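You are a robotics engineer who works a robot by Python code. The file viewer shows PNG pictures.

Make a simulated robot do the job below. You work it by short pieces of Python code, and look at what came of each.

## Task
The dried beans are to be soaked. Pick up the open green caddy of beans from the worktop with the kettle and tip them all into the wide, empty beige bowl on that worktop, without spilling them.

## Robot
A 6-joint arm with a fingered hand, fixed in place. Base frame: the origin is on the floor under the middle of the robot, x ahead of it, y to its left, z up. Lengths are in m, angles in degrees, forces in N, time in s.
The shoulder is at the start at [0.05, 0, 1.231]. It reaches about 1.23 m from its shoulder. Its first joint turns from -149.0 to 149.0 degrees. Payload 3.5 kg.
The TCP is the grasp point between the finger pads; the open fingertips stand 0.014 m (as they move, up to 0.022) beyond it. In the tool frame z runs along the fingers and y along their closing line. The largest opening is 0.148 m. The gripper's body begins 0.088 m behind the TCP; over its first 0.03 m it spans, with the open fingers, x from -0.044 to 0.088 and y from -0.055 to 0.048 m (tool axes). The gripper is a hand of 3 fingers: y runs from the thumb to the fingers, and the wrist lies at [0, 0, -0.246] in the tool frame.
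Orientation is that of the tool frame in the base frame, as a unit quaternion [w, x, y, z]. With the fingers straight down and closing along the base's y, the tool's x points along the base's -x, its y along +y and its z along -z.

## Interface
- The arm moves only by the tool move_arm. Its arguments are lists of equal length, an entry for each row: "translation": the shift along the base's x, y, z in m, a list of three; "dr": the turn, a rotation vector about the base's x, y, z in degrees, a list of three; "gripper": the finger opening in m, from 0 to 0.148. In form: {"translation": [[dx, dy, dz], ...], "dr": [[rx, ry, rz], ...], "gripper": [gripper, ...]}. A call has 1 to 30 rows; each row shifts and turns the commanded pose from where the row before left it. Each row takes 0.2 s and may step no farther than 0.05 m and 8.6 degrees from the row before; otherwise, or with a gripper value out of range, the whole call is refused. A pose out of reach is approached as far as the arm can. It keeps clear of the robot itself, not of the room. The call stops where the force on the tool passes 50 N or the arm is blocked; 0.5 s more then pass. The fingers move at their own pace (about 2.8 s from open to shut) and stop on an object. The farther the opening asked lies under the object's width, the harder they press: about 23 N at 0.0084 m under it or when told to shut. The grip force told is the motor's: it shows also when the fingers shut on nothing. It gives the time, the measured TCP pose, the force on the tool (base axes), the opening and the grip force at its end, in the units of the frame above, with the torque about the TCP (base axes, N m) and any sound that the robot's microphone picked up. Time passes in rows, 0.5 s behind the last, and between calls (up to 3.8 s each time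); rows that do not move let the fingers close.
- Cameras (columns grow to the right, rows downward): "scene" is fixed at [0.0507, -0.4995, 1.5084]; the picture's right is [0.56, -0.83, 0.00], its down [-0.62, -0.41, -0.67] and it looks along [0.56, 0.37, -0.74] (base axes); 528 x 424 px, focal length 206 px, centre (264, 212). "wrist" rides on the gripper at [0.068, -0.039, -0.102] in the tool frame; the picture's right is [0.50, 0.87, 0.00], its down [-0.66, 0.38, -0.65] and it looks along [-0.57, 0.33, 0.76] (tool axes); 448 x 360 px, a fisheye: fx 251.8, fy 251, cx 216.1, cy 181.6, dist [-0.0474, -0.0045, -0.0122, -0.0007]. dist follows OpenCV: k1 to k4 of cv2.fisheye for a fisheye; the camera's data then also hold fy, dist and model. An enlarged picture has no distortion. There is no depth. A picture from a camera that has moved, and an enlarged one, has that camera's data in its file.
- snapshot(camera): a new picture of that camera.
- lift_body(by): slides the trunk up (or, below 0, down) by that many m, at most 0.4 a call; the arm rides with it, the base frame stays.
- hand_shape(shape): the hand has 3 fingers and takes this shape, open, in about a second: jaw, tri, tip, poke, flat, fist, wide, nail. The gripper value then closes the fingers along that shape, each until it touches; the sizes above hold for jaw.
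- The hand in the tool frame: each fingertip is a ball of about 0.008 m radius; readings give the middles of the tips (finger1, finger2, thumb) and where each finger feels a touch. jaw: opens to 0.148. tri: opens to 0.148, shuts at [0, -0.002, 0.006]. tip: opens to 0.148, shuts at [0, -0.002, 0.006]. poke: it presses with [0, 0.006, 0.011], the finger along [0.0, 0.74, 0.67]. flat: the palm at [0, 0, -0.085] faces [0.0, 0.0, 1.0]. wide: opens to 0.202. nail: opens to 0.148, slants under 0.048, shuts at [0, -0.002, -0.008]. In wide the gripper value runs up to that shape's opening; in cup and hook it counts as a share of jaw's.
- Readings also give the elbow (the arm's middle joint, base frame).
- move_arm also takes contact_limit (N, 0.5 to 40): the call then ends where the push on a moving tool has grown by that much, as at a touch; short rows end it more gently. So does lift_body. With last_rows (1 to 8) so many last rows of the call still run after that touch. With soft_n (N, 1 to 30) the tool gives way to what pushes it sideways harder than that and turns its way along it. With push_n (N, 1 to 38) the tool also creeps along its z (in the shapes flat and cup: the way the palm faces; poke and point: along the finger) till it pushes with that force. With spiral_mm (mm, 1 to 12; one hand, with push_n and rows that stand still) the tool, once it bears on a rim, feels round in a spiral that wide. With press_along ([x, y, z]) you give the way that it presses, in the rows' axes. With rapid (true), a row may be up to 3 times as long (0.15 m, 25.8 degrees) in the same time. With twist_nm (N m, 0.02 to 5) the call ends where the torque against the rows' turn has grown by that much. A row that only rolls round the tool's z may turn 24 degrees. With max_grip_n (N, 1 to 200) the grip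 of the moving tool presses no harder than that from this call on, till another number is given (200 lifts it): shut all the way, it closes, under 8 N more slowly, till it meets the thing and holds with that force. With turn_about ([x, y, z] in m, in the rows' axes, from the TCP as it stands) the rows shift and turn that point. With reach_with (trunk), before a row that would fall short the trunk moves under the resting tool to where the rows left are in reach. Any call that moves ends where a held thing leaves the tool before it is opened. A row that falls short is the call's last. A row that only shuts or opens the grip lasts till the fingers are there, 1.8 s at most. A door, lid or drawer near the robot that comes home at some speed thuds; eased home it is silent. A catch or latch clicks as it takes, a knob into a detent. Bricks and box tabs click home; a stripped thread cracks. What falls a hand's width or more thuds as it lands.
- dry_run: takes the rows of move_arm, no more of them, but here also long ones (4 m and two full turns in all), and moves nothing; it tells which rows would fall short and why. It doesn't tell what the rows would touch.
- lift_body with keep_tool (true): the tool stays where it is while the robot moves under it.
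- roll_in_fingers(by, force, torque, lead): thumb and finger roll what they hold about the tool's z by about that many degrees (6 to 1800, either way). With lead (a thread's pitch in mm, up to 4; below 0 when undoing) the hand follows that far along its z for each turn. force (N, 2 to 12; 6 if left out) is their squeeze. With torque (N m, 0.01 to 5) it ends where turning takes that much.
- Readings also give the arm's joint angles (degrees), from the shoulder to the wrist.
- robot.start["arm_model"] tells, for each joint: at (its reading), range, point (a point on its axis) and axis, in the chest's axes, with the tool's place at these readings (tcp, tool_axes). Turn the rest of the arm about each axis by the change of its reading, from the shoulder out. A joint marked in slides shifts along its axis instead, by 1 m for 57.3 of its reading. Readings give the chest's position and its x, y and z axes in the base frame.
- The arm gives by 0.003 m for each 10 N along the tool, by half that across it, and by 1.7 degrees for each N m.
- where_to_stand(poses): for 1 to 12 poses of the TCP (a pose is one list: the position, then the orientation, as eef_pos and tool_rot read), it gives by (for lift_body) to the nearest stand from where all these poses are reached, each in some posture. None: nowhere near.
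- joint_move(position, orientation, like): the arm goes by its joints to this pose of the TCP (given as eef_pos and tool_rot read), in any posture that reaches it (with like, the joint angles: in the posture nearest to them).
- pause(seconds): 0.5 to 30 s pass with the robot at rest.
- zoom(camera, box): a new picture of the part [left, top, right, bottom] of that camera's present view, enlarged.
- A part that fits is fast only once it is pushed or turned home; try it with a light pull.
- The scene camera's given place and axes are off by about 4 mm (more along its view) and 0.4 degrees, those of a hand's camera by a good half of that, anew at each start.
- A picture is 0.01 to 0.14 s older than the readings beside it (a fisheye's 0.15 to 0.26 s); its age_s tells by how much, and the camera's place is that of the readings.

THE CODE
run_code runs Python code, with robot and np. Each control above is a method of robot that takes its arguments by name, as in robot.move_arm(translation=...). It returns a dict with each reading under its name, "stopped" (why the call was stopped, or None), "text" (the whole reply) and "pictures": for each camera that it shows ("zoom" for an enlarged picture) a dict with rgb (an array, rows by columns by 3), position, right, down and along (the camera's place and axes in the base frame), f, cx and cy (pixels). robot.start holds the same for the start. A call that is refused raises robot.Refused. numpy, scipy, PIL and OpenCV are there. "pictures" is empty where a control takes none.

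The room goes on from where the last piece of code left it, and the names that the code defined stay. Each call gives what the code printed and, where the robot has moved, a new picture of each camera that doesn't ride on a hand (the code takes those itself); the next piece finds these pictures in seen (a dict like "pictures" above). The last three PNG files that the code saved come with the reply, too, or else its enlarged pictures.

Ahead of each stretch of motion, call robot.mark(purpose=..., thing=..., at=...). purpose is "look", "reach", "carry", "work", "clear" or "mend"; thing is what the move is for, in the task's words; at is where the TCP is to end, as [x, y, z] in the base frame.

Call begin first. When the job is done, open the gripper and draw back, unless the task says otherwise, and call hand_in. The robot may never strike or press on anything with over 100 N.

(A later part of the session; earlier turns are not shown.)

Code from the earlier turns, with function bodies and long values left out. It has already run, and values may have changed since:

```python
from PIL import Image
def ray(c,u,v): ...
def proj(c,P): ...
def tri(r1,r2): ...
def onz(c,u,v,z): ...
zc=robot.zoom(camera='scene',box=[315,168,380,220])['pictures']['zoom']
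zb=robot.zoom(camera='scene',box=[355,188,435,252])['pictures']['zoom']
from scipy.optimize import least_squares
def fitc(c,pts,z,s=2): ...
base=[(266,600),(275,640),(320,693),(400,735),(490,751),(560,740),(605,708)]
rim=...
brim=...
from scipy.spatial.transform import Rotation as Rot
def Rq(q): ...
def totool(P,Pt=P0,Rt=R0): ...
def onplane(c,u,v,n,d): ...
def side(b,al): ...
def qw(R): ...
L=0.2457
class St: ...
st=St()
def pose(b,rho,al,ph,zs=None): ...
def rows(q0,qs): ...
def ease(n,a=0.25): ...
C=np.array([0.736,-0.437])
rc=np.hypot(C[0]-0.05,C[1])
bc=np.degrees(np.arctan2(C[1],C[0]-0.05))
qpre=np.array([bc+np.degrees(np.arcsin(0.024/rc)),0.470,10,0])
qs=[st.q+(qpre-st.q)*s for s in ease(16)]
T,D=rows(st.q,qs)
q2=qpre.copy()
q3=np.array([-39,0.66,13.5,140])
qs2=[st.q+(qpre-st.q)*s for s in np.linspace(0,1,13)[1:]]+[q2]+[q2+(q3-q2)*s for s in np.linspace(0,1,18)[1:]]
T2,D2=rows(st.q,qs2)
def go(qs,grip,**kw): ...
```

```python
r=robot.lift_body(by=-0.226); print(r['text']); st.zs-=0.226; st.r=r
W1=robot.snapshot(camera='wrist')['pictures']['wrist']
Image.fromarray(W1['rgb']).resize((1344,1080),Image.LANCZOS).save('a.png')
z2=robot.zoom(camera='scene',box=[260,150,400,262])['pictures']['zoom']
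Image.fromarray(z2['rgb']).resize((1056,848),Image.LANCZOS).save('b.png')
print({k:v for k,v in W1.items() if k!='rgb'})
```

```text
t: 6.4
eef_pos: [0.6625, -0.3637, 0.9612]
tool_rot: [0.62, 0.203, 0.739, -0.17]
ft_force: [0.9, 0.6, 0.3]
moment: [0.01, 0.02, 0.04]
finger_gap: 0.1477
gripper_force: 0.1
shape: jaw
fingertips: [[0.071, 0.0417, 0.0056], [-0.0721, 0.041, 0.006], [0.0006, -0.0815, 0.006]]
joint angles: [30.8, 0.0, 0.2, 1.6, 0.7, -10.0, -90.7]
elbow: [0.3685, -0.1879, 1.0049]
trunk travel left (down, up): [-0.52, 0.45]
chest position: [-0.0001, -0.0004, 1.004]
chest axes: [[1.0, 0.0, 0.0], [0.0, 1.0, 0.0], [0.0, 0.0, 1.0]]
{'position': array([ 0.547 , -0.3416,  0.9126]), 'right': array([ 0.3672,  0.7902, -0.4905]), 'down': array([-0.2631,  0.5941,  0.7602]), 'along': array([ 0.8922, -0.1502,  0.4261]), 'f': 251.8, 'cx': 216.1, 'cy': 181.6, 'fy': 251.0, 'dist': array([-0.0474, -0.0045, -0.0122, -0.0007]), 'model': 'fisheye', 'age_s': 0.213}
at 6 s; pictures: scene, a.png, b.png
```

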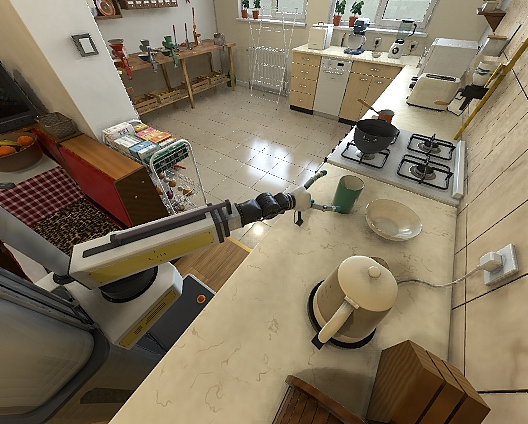

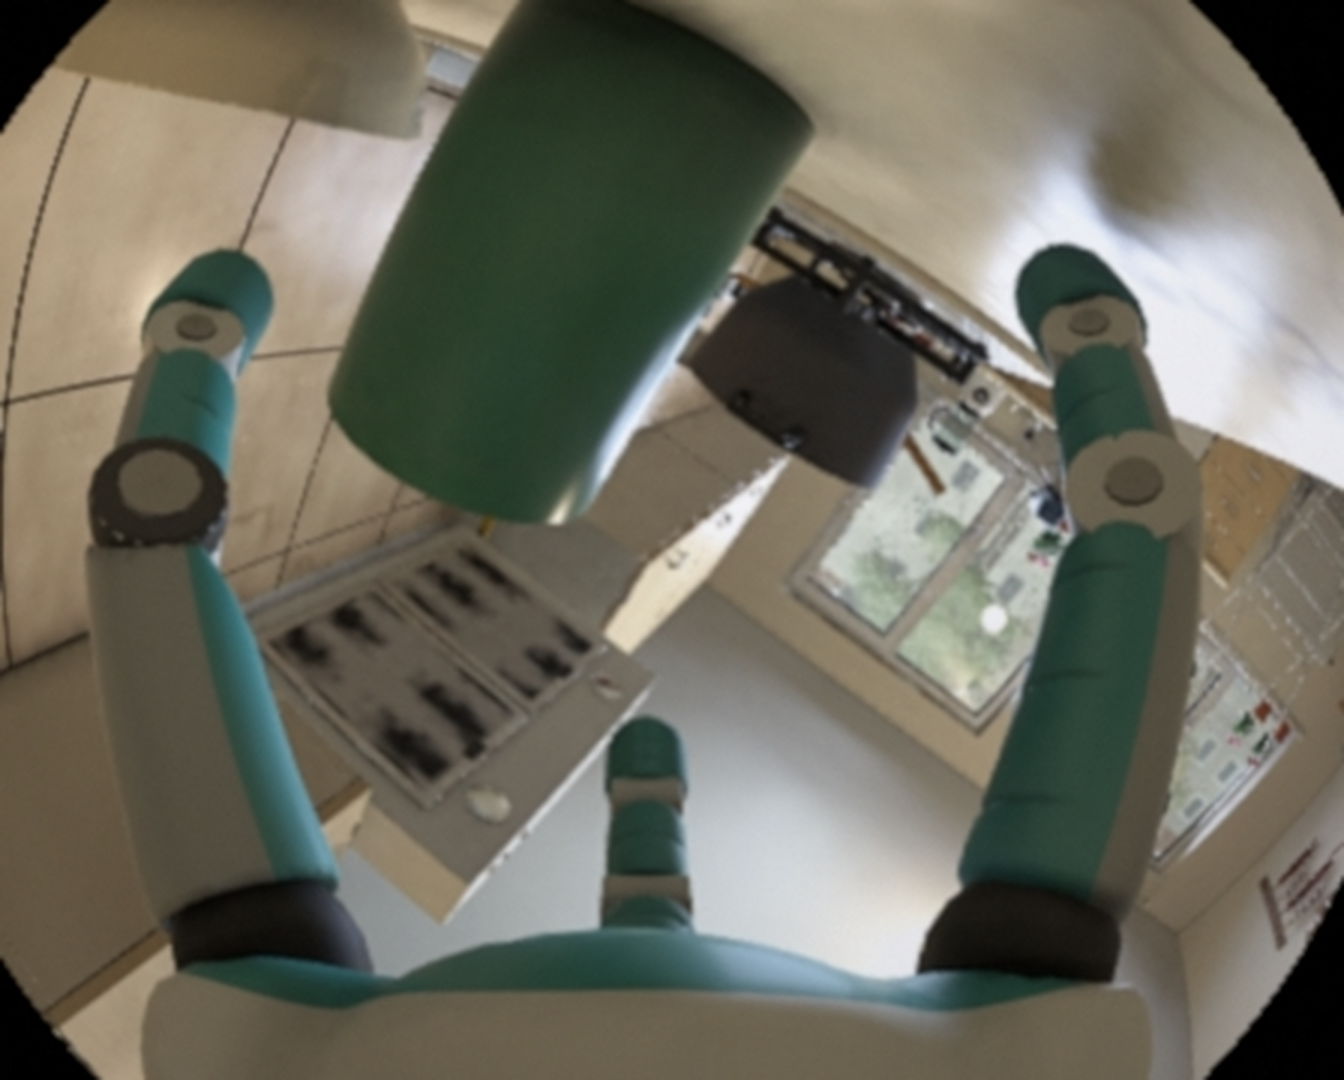

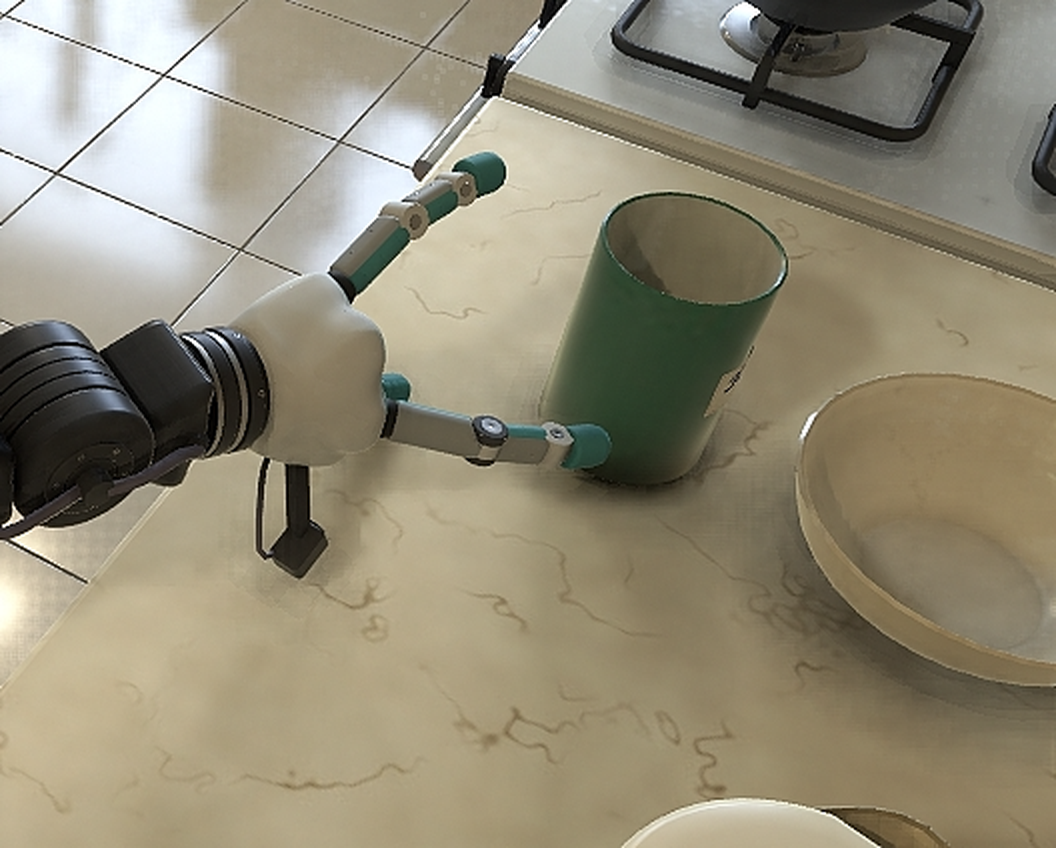

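```python
img=W1['rgb'].astype(float)
def W(u,v): return ((u+0.5)/3-0.5+0.5,(v+0.5)/3-0.5+0.5)
sideR=[(500,40),(470,85),(430,155),(385,245),(350,330),(333,380)]
sideL=[(800,157),(770,208),(715,295),(670,365),(630,440),(600,492)]
rimw=[(345,437),(400,478),(460,507),(520,522),(560,522)]
basew=[(640,8),(700,35),(760,73),(800,105)]
def res_side(c,pts,s,cx,cy,R):
    o=[]
    for u,v in pts:
        p,d=ray(c,u/s,v/s); d2=d[:2]/np.linalg.norm(d[:2]); w=np.array([cx,cy])-p[:2]
        o.append(abs(w[0]*d2[1]-w[1]*d2[0])-R)
    return o
def res_circ(c,pts,s,cx,cy,R,z):
    th=np.linspace(0,2*np.pi,1500); P=np.stack([cx+R*np.cos(th),cy+R*np.sin(th),0*th+z],1)-c['position']
    n=np.linalg.norm(P,axis=1);o=[]
    for u,v in pts:
        p,d=ray(c,u/s,v/s); o.append(np.min(np.linalg.norm(np.cross(P,d),axis=1)))
    return o
def F(x):
    cx,cy,R,zt,zr,a,b=x
    zc2=dict(zc);zc2['cx']=zc['cx']+a;zc2['cy']=zc['cy']+b
    return np.r_[res_side(W1,sideR+sideL,3,cx,cy,R),res_circ(W1,rimw,3,cx,cy,R,zr),res_circ(W1,basew,3,cx,cy,R,zt),
       res_circ(zc2,base,2,cx,cy,R,zt),res_circ(zc2,rim,2,cx,cy,R,zr),(a-8)/1669*0.2,(b-1)/1669*0.2]
s=least_squares(F,[0.736,-0.437,0.045,0.875,1.004,8,1],x_scale=[1e-3]*5+[1,1],diff_step=None)
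print(s.x.round(4),np.abs(s.fun).max())
s2=least_squares(lambda x:np.r_[res_side(W1,sideR+sideL,3,x[0],x[1],0.045),res_circ(W1,rimw,3,x[0],x[1],0.045,x[3]),res_circ(W1,basew,3,x[0],x[1],0.045,x[2])],[0.736,-0.437,0.875,1.004])
print(s2.x.round(4),np.abs(s2.fun).max())
# bowl
browl=[(70,70),(150,84),(230,102),(300,120),(380,135),(415,137)]
def FB(x):
    zb2=dict(zb);zb2['cx']=zb['cx']+s.x[5]*1356/1669;zb2['cy']=zb['cy']+s.x[6]*1356/1669
    return np.r_[res_circ(W1,browl,3,*x),res_circ(zb2,brim,2,*x)]
sb=least_squares(FB,[0.714,-0.615,0.094,0.94]);print('bowl',sb.x.round(4),np.abs(sb.fun).max())
P=np.array(r['eef_pos']);R=Rq(r['tool_rot']);tp=P+R.apply(r['fingertips']);print(tp,proj(z2,tp)*2)
```

```text
[ 0.7352 -0.4402  0.0446  0.88    1.0092 -0.1117  4.8116] 0.0010870486671469004
[ 0.7368 -0.4411  0.8798  1.0099] 0.0010977033603227215
bowl [ 0.718  -0.6187  0.0945  0.9411] 0.001627067175159912
[[ 0.67792891 -0.3243267   0.89032728]
 [ 0.69927767 -0.33789102  1.03117649]
 [ 0.62588449 -0.4367419   0.95952816]] [[390.67803829 387.45506745]
 [482.40040269 173.6017117 ]
 [582.40848669 440.72819621]]
at 6 s; pictures: none, as the robot has not moved
```

```python
ZT=0.878
C=np.array([0.736,-0.4405]); Cm=C-0.001
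rc=np.hypot(Cm[0]-0.05,Cm[1]); bc=np.degrees(np.arctan2(Cm[1],Cm[0]-0.05))
bg=bc+np.degrees(np.arcsin(0.0235/rc)); rg=np.sqrt(rc**2-0.0235**2)+0.003-L*np.cos(np.radians(12.5))
qa=np.array([bg,rg,9.6,0]); print(qa,pose(*qa)[0])
robot.mark(purpose='reach',thing='green caddy of beans',at=[float(v) for v in pose(*qa)[0]])
r=go([st.q+(qa-st.q)*s for s in ease(9,0.4)],0.148)
def look(box=[280,150,420,262]):
    st.W=robot.snapshot(camera='wrist')['pictures']['wrist']
    Image.fromarray(st.W['rgb']).resize((1344,1080),Image.LANCZOS).save('a.png')
    st.Z=robot.zoom(camera='scene',box=box)['pictures']['zoom']
    Image.fromarray(st.Z['rgb']).resize((1056,848),Image.LANCZOS).save('b.png')
look([300,150,400,230])
```

```text
[-31.15040179   0.57773748   9.6          0.        ] [ 0.75176332 -0.42417312  0.96402492]
t: 8.5
eef_pos: [0.7522, -0.423, 0.9645]
tool_rot: [0.621, 0.205, 0.736, -0.173]
ft_force: [0.4, 1.1, -0.5]
moment: [0.01, 0.01, 0.01]
finger_gap: 0.1477
gripper_force: 0.1
shape: jaw
fingertips: [[0.071, 0.0417, 0.0056], [-0.0721, 0.041, 0.006], [0.0006, -0.0815, 0.006]]
joint angles: [31.1, 0.0, 3.2, 4.6, -0.2, -9.8, -89.8]
elbow: [0.4581, -0.2479, 1.0038]
joints allow a turn about the tool's z of: [260.0, -80.0]
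trunk travel left (down, up): [-0.52, 0.45]
chest position: [-0.0001, -0.0004, 1.0045]
chest axes: [[1.0, 0.0, 0.0], [0.0, 1.0, 0.0], [0.0, 0.0, 1.0]]
err [0.0004 0.0012 0.0005] [0.04 0.08 0.02]
at 8 s; pictures: scene, a.png, b.png
```

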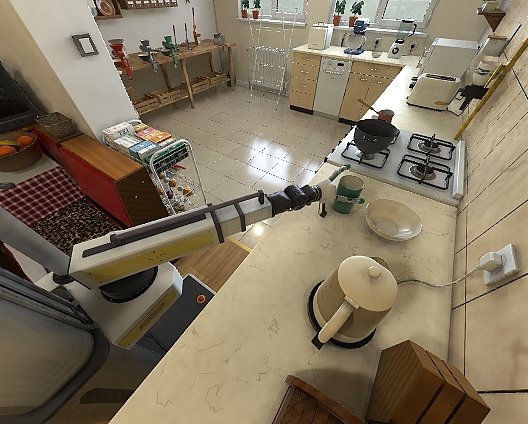

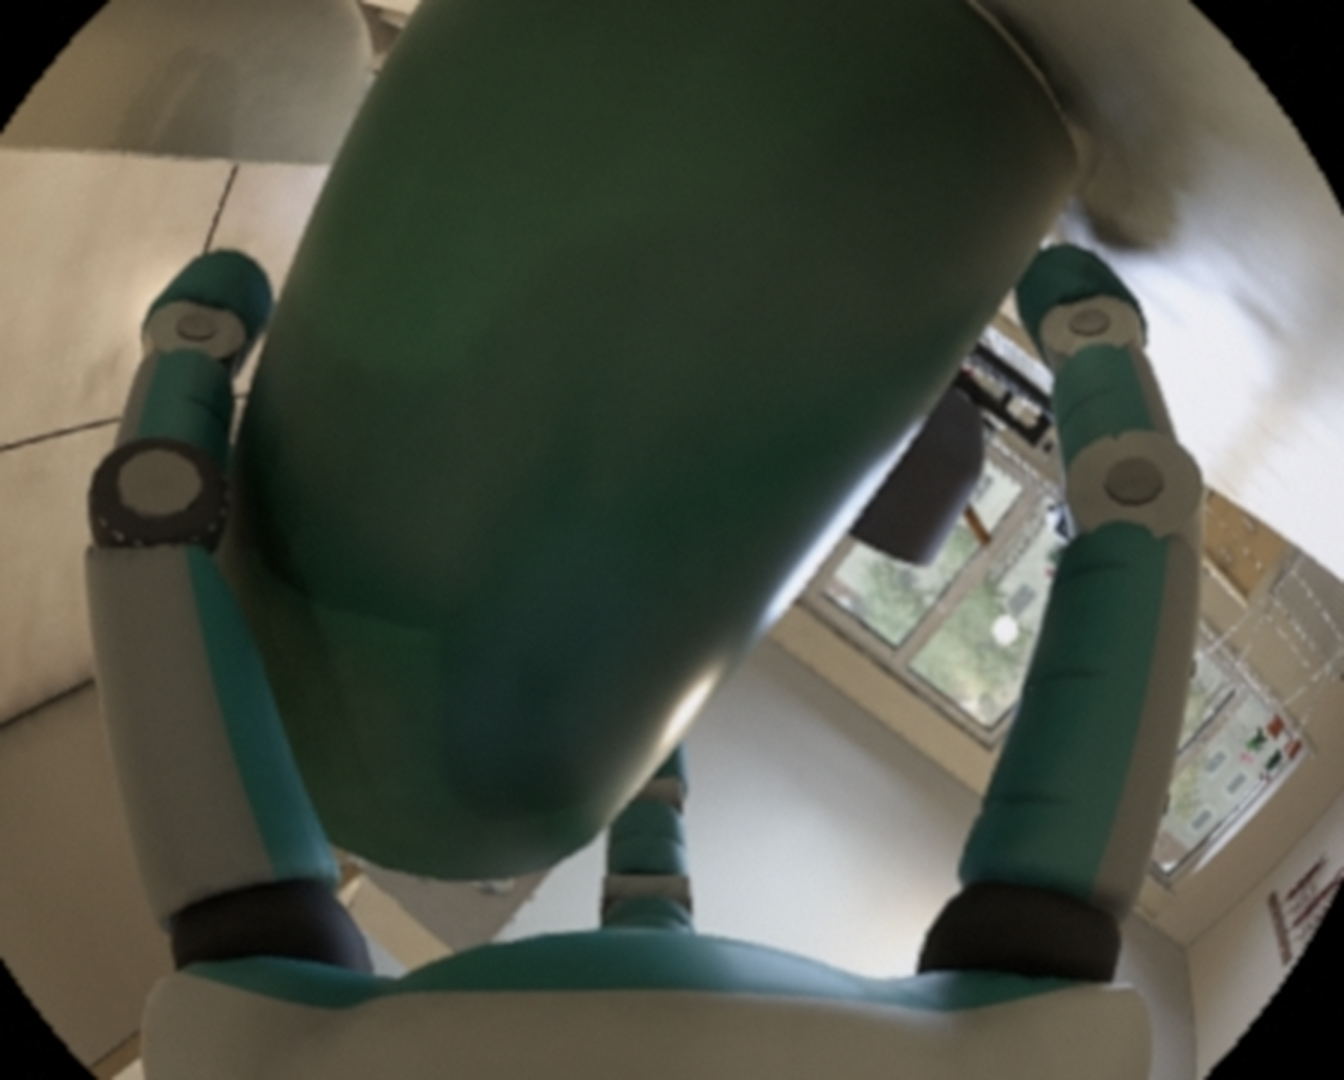

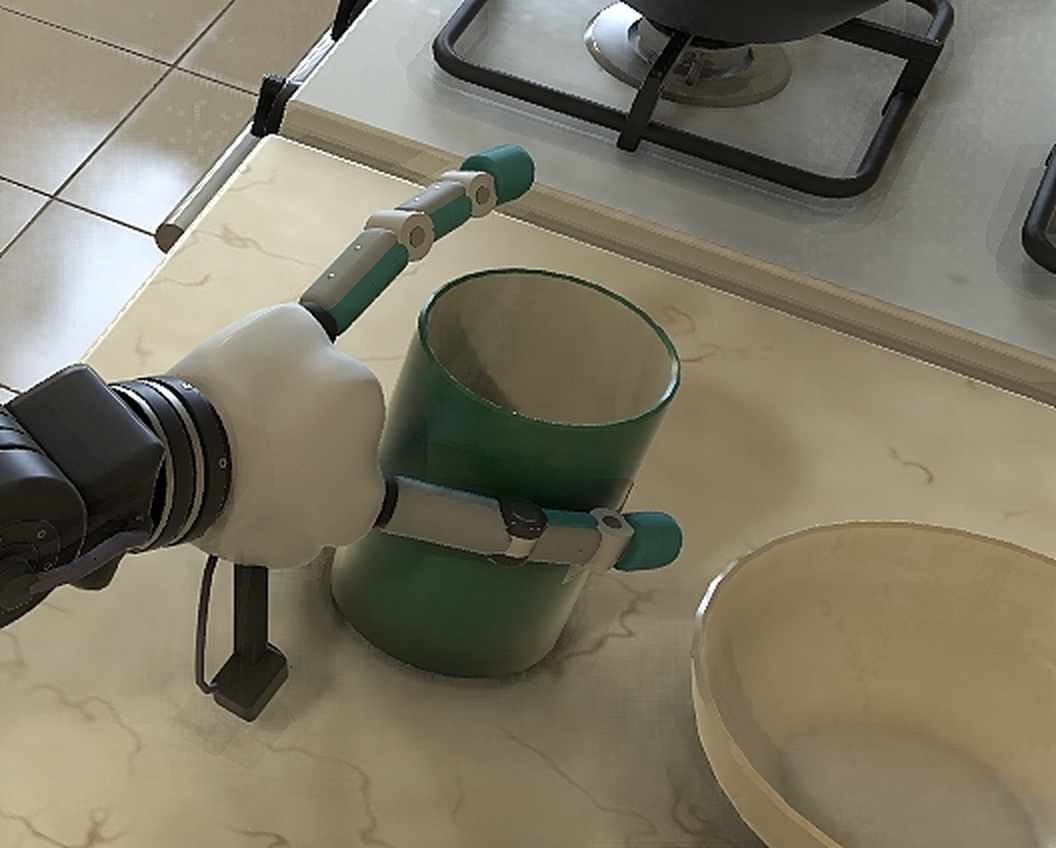

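```python
qb=st.q.copy(); qb[2]=10.6
r=go([st.q+(qb-st.q)*s for s in (0,0.3,0.7,1)],[0.14,0.132,0.126,0.126],max_grip_n=2)
look([300,150,400,230])
```

```text
t: 10.7
eef_pos: [0.7508, -0.4232, 0.9595]
tool_rot: [0.614, 0.206, 0.742, -0.172]
ft_force: [0.2, -0.9, 1.1]
moment: [0.02, 0.01, 0.02]
finger_gap: 0.1435
gripper_force: 2.6
shape: jaw
fingertips: [[0.0668, 0.0387, 0.007], [-0.067, 0.0377, 0.0066], [-0.0008, -0.0776, 0.0076]]
touch: [-, -, [0.0002, -0.0657, -0.0213]]
joint angles: [31.1, 0.0, 3.3, 4.6, -0.1, -10.8, -90.1]
elbow: [0.4584, -0.2442, 1.0042]
joints allow a turn about the tool's z of: [260.0, -80.0]
trunk travel left (down, up): [-0.52, 0.45]
chest position: [-0.0001, -0.0004, 1.0045]
chest axes: [[1.0, 0.0, 0.0], [0.0, 1.0, 0.0], [0.0, 0.0, 1.0]]
err [-0.0003  0.0006 -0.0003] [-0.04  0.19  0.01]
at 13 s; pictures: scene, a.png, b.png
```

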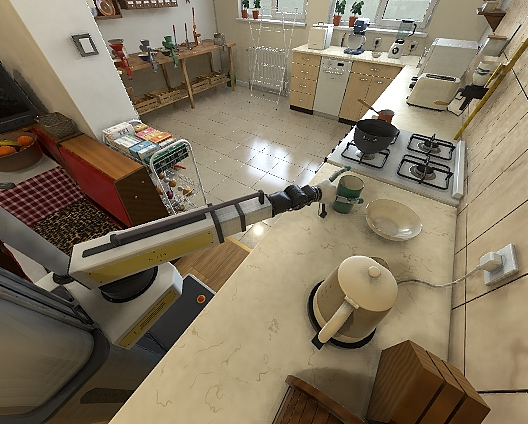

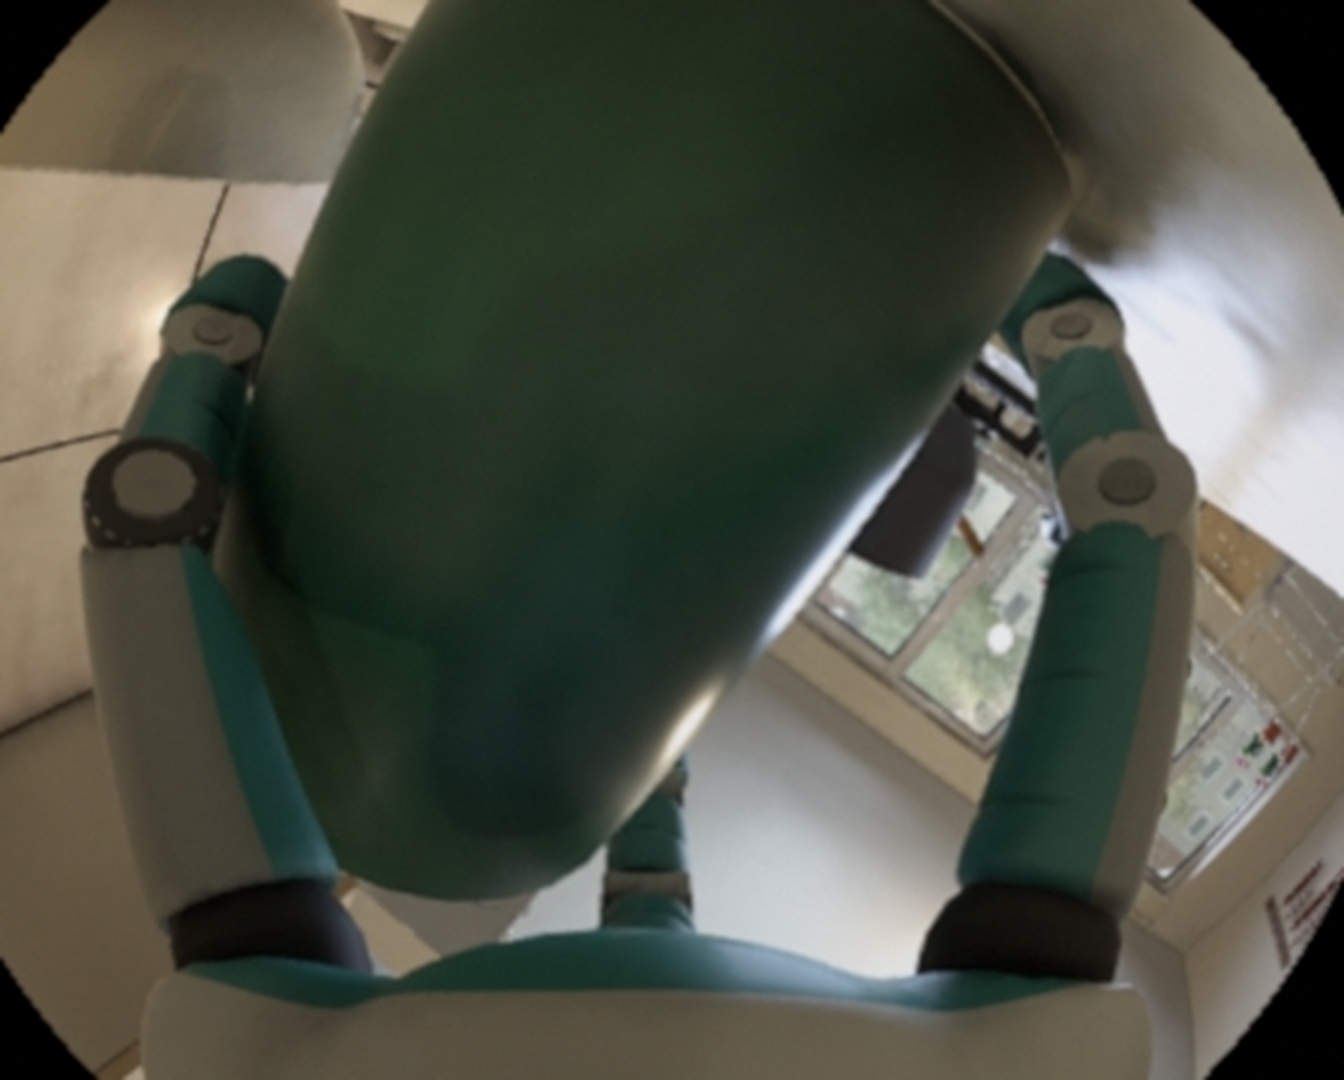

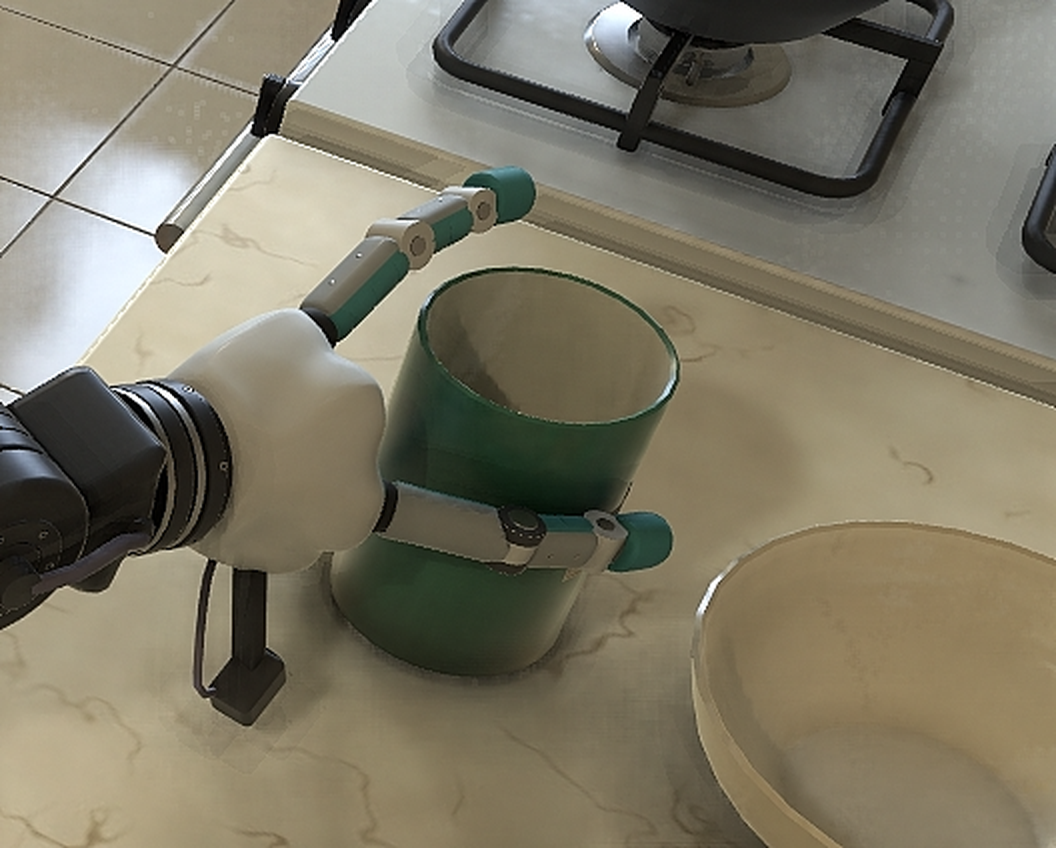

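```python
qb=st.q.copy(); qb[2]=11.7
r=go([st.q+(qb-st.q)*s for s in (0.1,0.5,0.9,1)],[0.136,0.13,0.126,0.126],max_grip_n=8)
look([300,150,400,230])
```

```text
t: 15.9
eef_pos: [0.7523, -0.4228, 0.9543]
tool_rot: [0.606, 0.208, 0.749, -0.168]
ft_force: [-0.5, -0.8, 0.6]
moment: [0.07, -0.03, 0.0]
finger_gap: 0.1206
gripper_force: 4.5
shape: jaw
fingertips: [[0.0516, 0.0322, 0.0092], [-0.0504, 0.0301, 0.0089], [-0.0004, -0.066, 0.0078]]
touch: [[0.0517, 0.0259, 0.0095], [-0.056, 0.0263, -0.0077], [0.0003, -0.0594, -0.0205]]
joint angles: [31.1, 0.0, 3.3, 4.6, 0.1, -12.0, -90.1]
elbow: [0.4633, -0.2476, 1.005]
joints allow a turn about the tool's z of: [260.0, -80.0]
trunk travel left (down, up): [-0.52, 0.45]
chest position: [-0.0005, 0.0005, 1.0053]
chest axes: [[1.0, 0.0, -0.0001], [0.0, 1.0, 0.0001], [0.0001, -0.0001, 1.0]]
err [ 0.002   0.0005 -0.0009] [0.2  0.29 0.13]
at 16 s; pictures: scene, a.png, b.png
```

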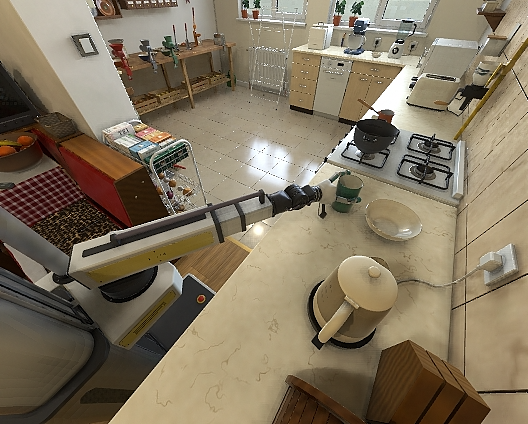

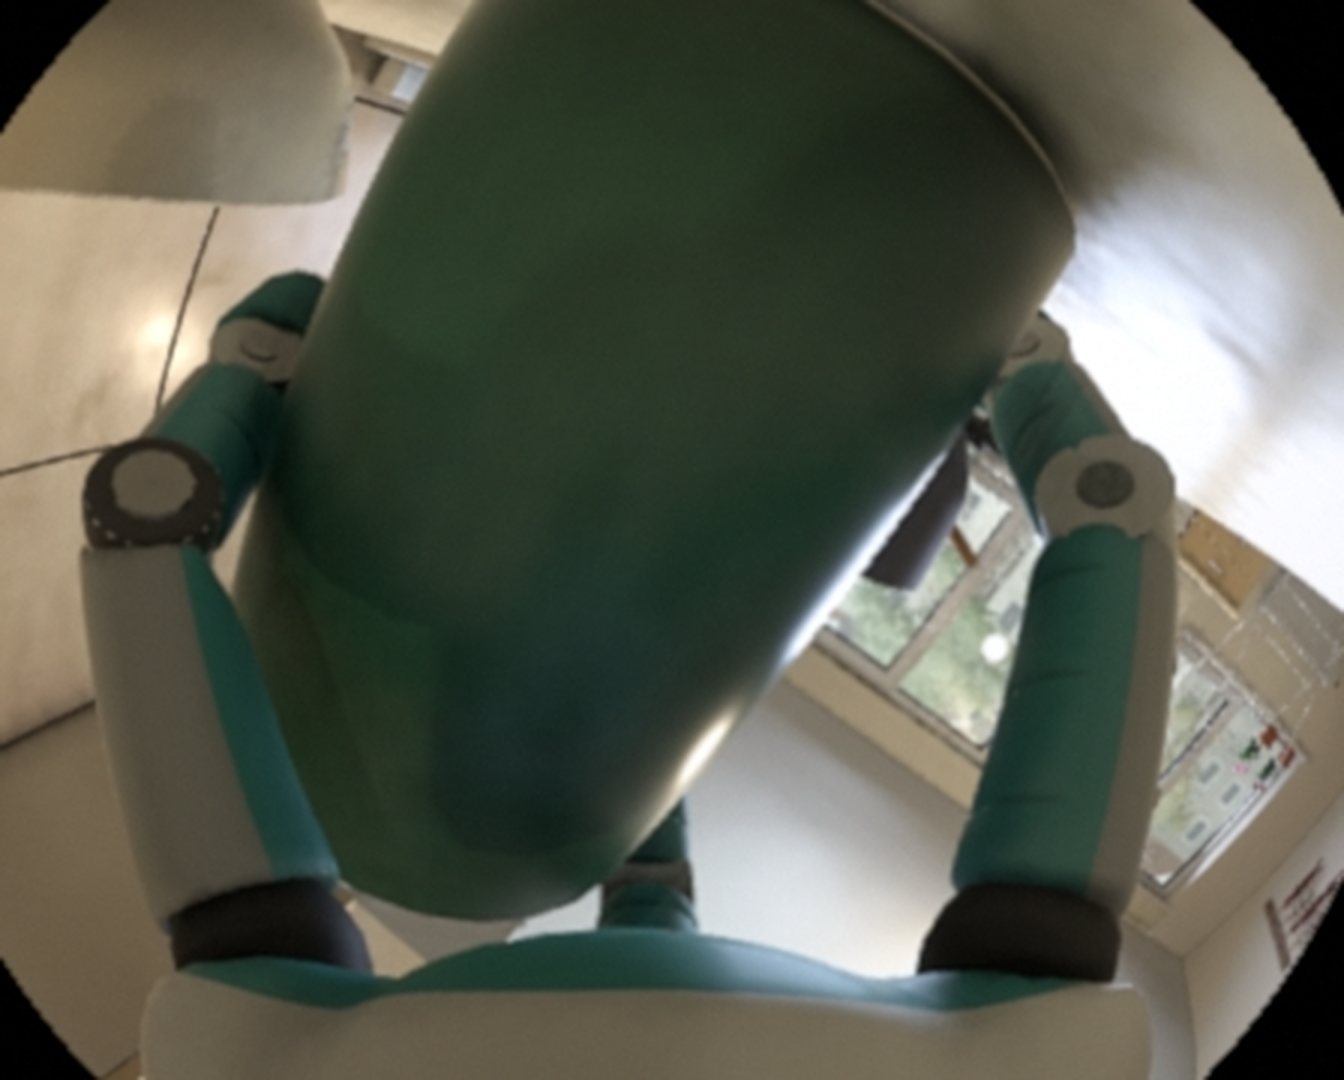

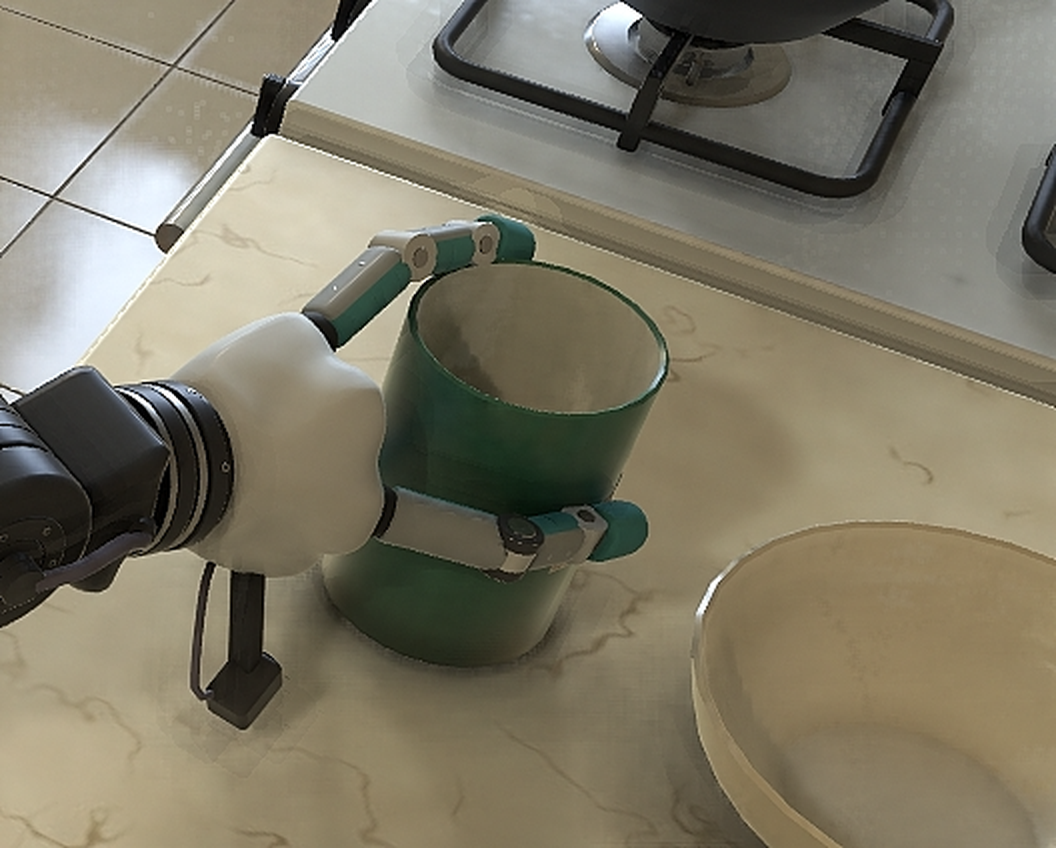

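```python
qb=st.q.copy(); qb[2]=13.6; qb[1]+=0.0015
robot.mark(purpose='reach',thing='green caddy of beans',at=[float(v) for v in pose(*qb)[0]])
r=go([st.q+(qb-st.q)*s for s in (0,0.35,0.8,1,1,1,1)],[0.137,0.137,0.137,0.137,0.12,0.0,0.0],max_grip_n=18)
look([300,150,400,230])
```

```text
t: 19.6
eef_pos: [0.7512, -0.4238, 0.9466]
tool_rot: [0.596, 0.21, 0.757, -0.164]
ft_force: [0.5, 0.2, -0.4]
mean force: [0.5, -0.2, 0.25]
moment: [-0.01, 0.05, 0.01]
finger_gap: 0.0906
gripper_force: 18.0
shape: jaw
fingertips: [[0.0408, 0.0307, 0.0059], [-0.0392, 0.0263, 0.0058], [-0.0003, -0.0656, 0.0052]]
touch: [[0.0422, 0.0264, 0.0065], [-0.0451, 0.0257, -0.0077], [-0.0004, -0.0596, -0.0171]]
joint angles: [31.2, 0.0, 3.3, 4.7, 0.8, -13.6, -90.7]
elbow: [0.4588, -0.2501, 1.0062]
joints allow a turn about the tool's z of: [260.0, -80.0]
trunk travel left (down, up): [-0.52, 0.45]
chest position: [0.0017, 0.0007, 1.0044]
chest axes: [[1.0, -0.0001, -0.0001], [0.0001, 1.0, 0.0], [0.0001, 0.0, 1.0]]
err [ 0.0011 -0.0006 -0.0006] [ 0.1  -0.06  0.23]
at 20 s; pictures: scene, a.png, b.png
```

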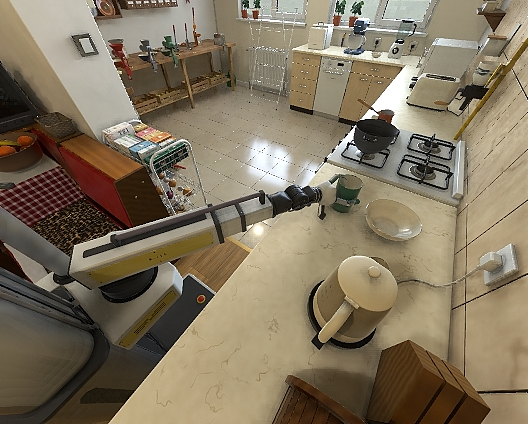

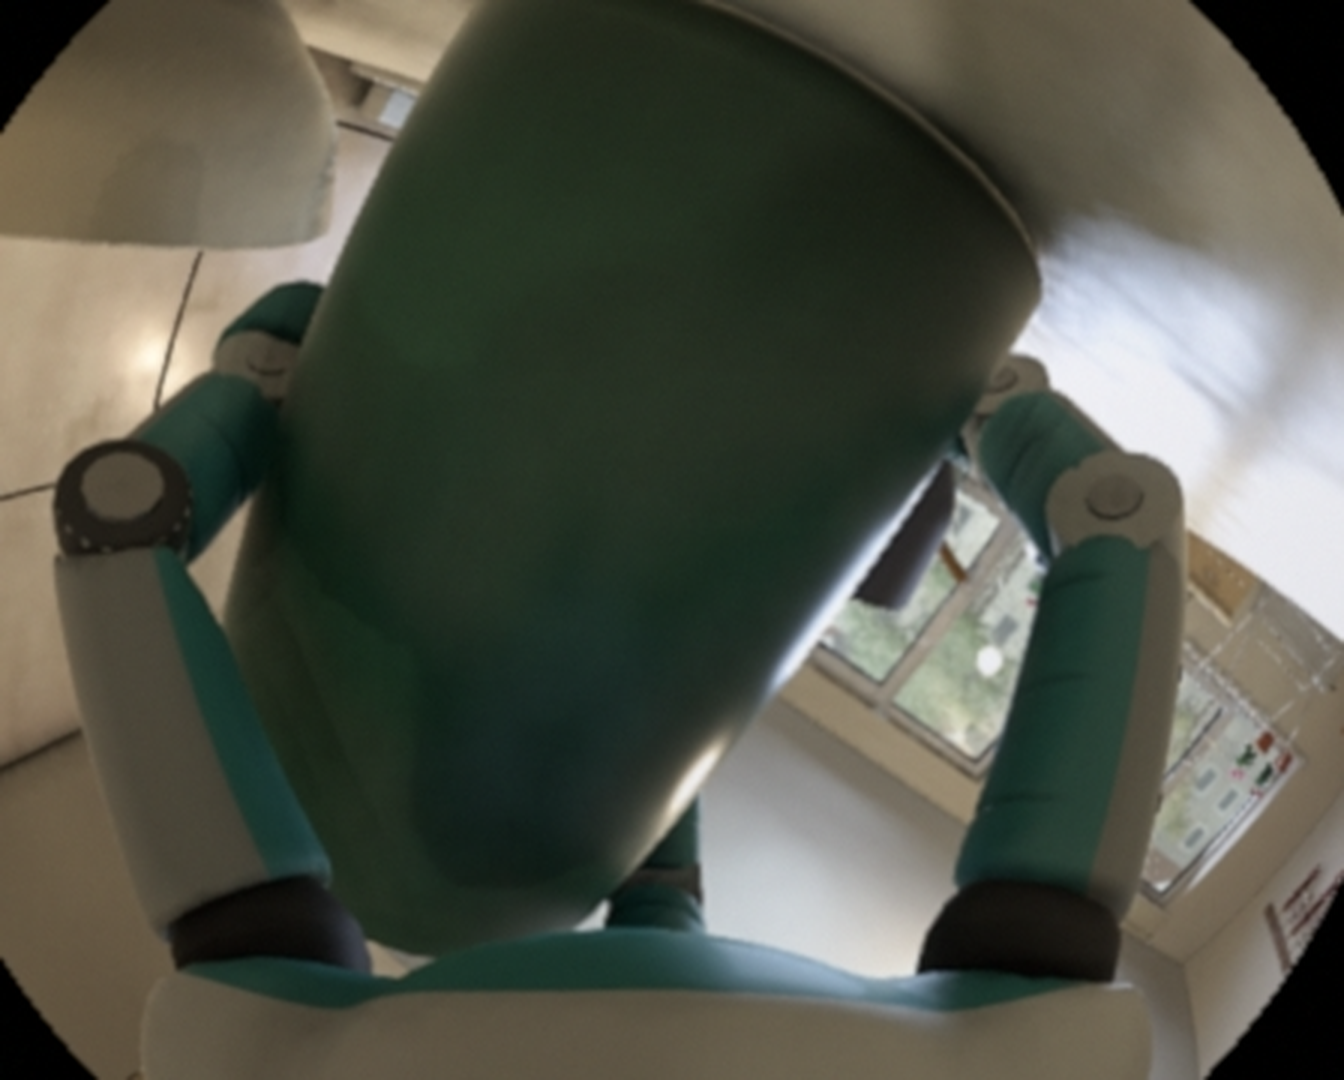

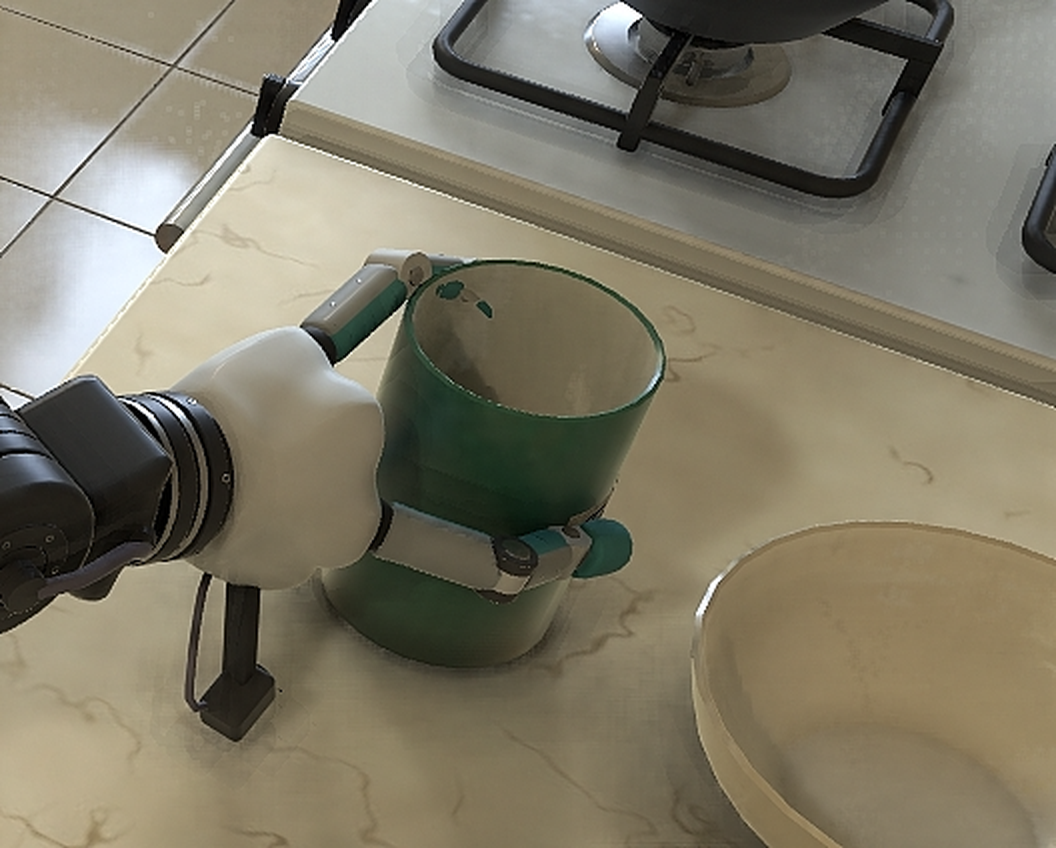

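```python
st.qg=st.q.copy(); st.zg=st.zs; st.rg=st.r; st.Zg=st.Z; st.Wg=st.W
robot.mark(purpose='carry',thing='green caddy of beans',at=[0.751,-0.424,1.028])
r=robot.lift_body(by=0.081); print(r['text']); st.zs+=0.081; st.r=r
look([300,140,400,220])
```

```text
t: 21.1
eef_pos: [0.7505, -0.4213, 1.0274]
tool_rot: [0.597, 0.211, 0.756, -0.165]
ft_force: [-0.7, 0.8, -3.2]
moment: [0.04, -0.03, -0.03]
finger_gap: 0.0913
gripper_force: 18.4
shape: jaw
fingertips: [[0.0412, 0.0292, 0.0066], [-0.0403, 0.0239, 0.0057], [-0.0001, -0.0673, 0.0049]]
touch: [[0.0407, 0.0237, 0.0059], [-0.0487, 0.0244, -0.0088], [-0.0003, -0.0608, -0.0187]]
joint angles: [31.1, 0.0, 3.3, 4.6, 0.3, -13.5, -90.2]
elbow: [0.4604, -0.2478, 1.0848]
trunk travel left (down, up): [-0.601, 0.369]
chest position: [0.001, -0.0006, 1.0841]
chest axes: [[1.0, 0.0, -0.0002], [0.0, 1.0, 0.0001], [0.0002, -0.0001, 1.0]]
at 21 s; pictures: scene, a.png, b.png
```

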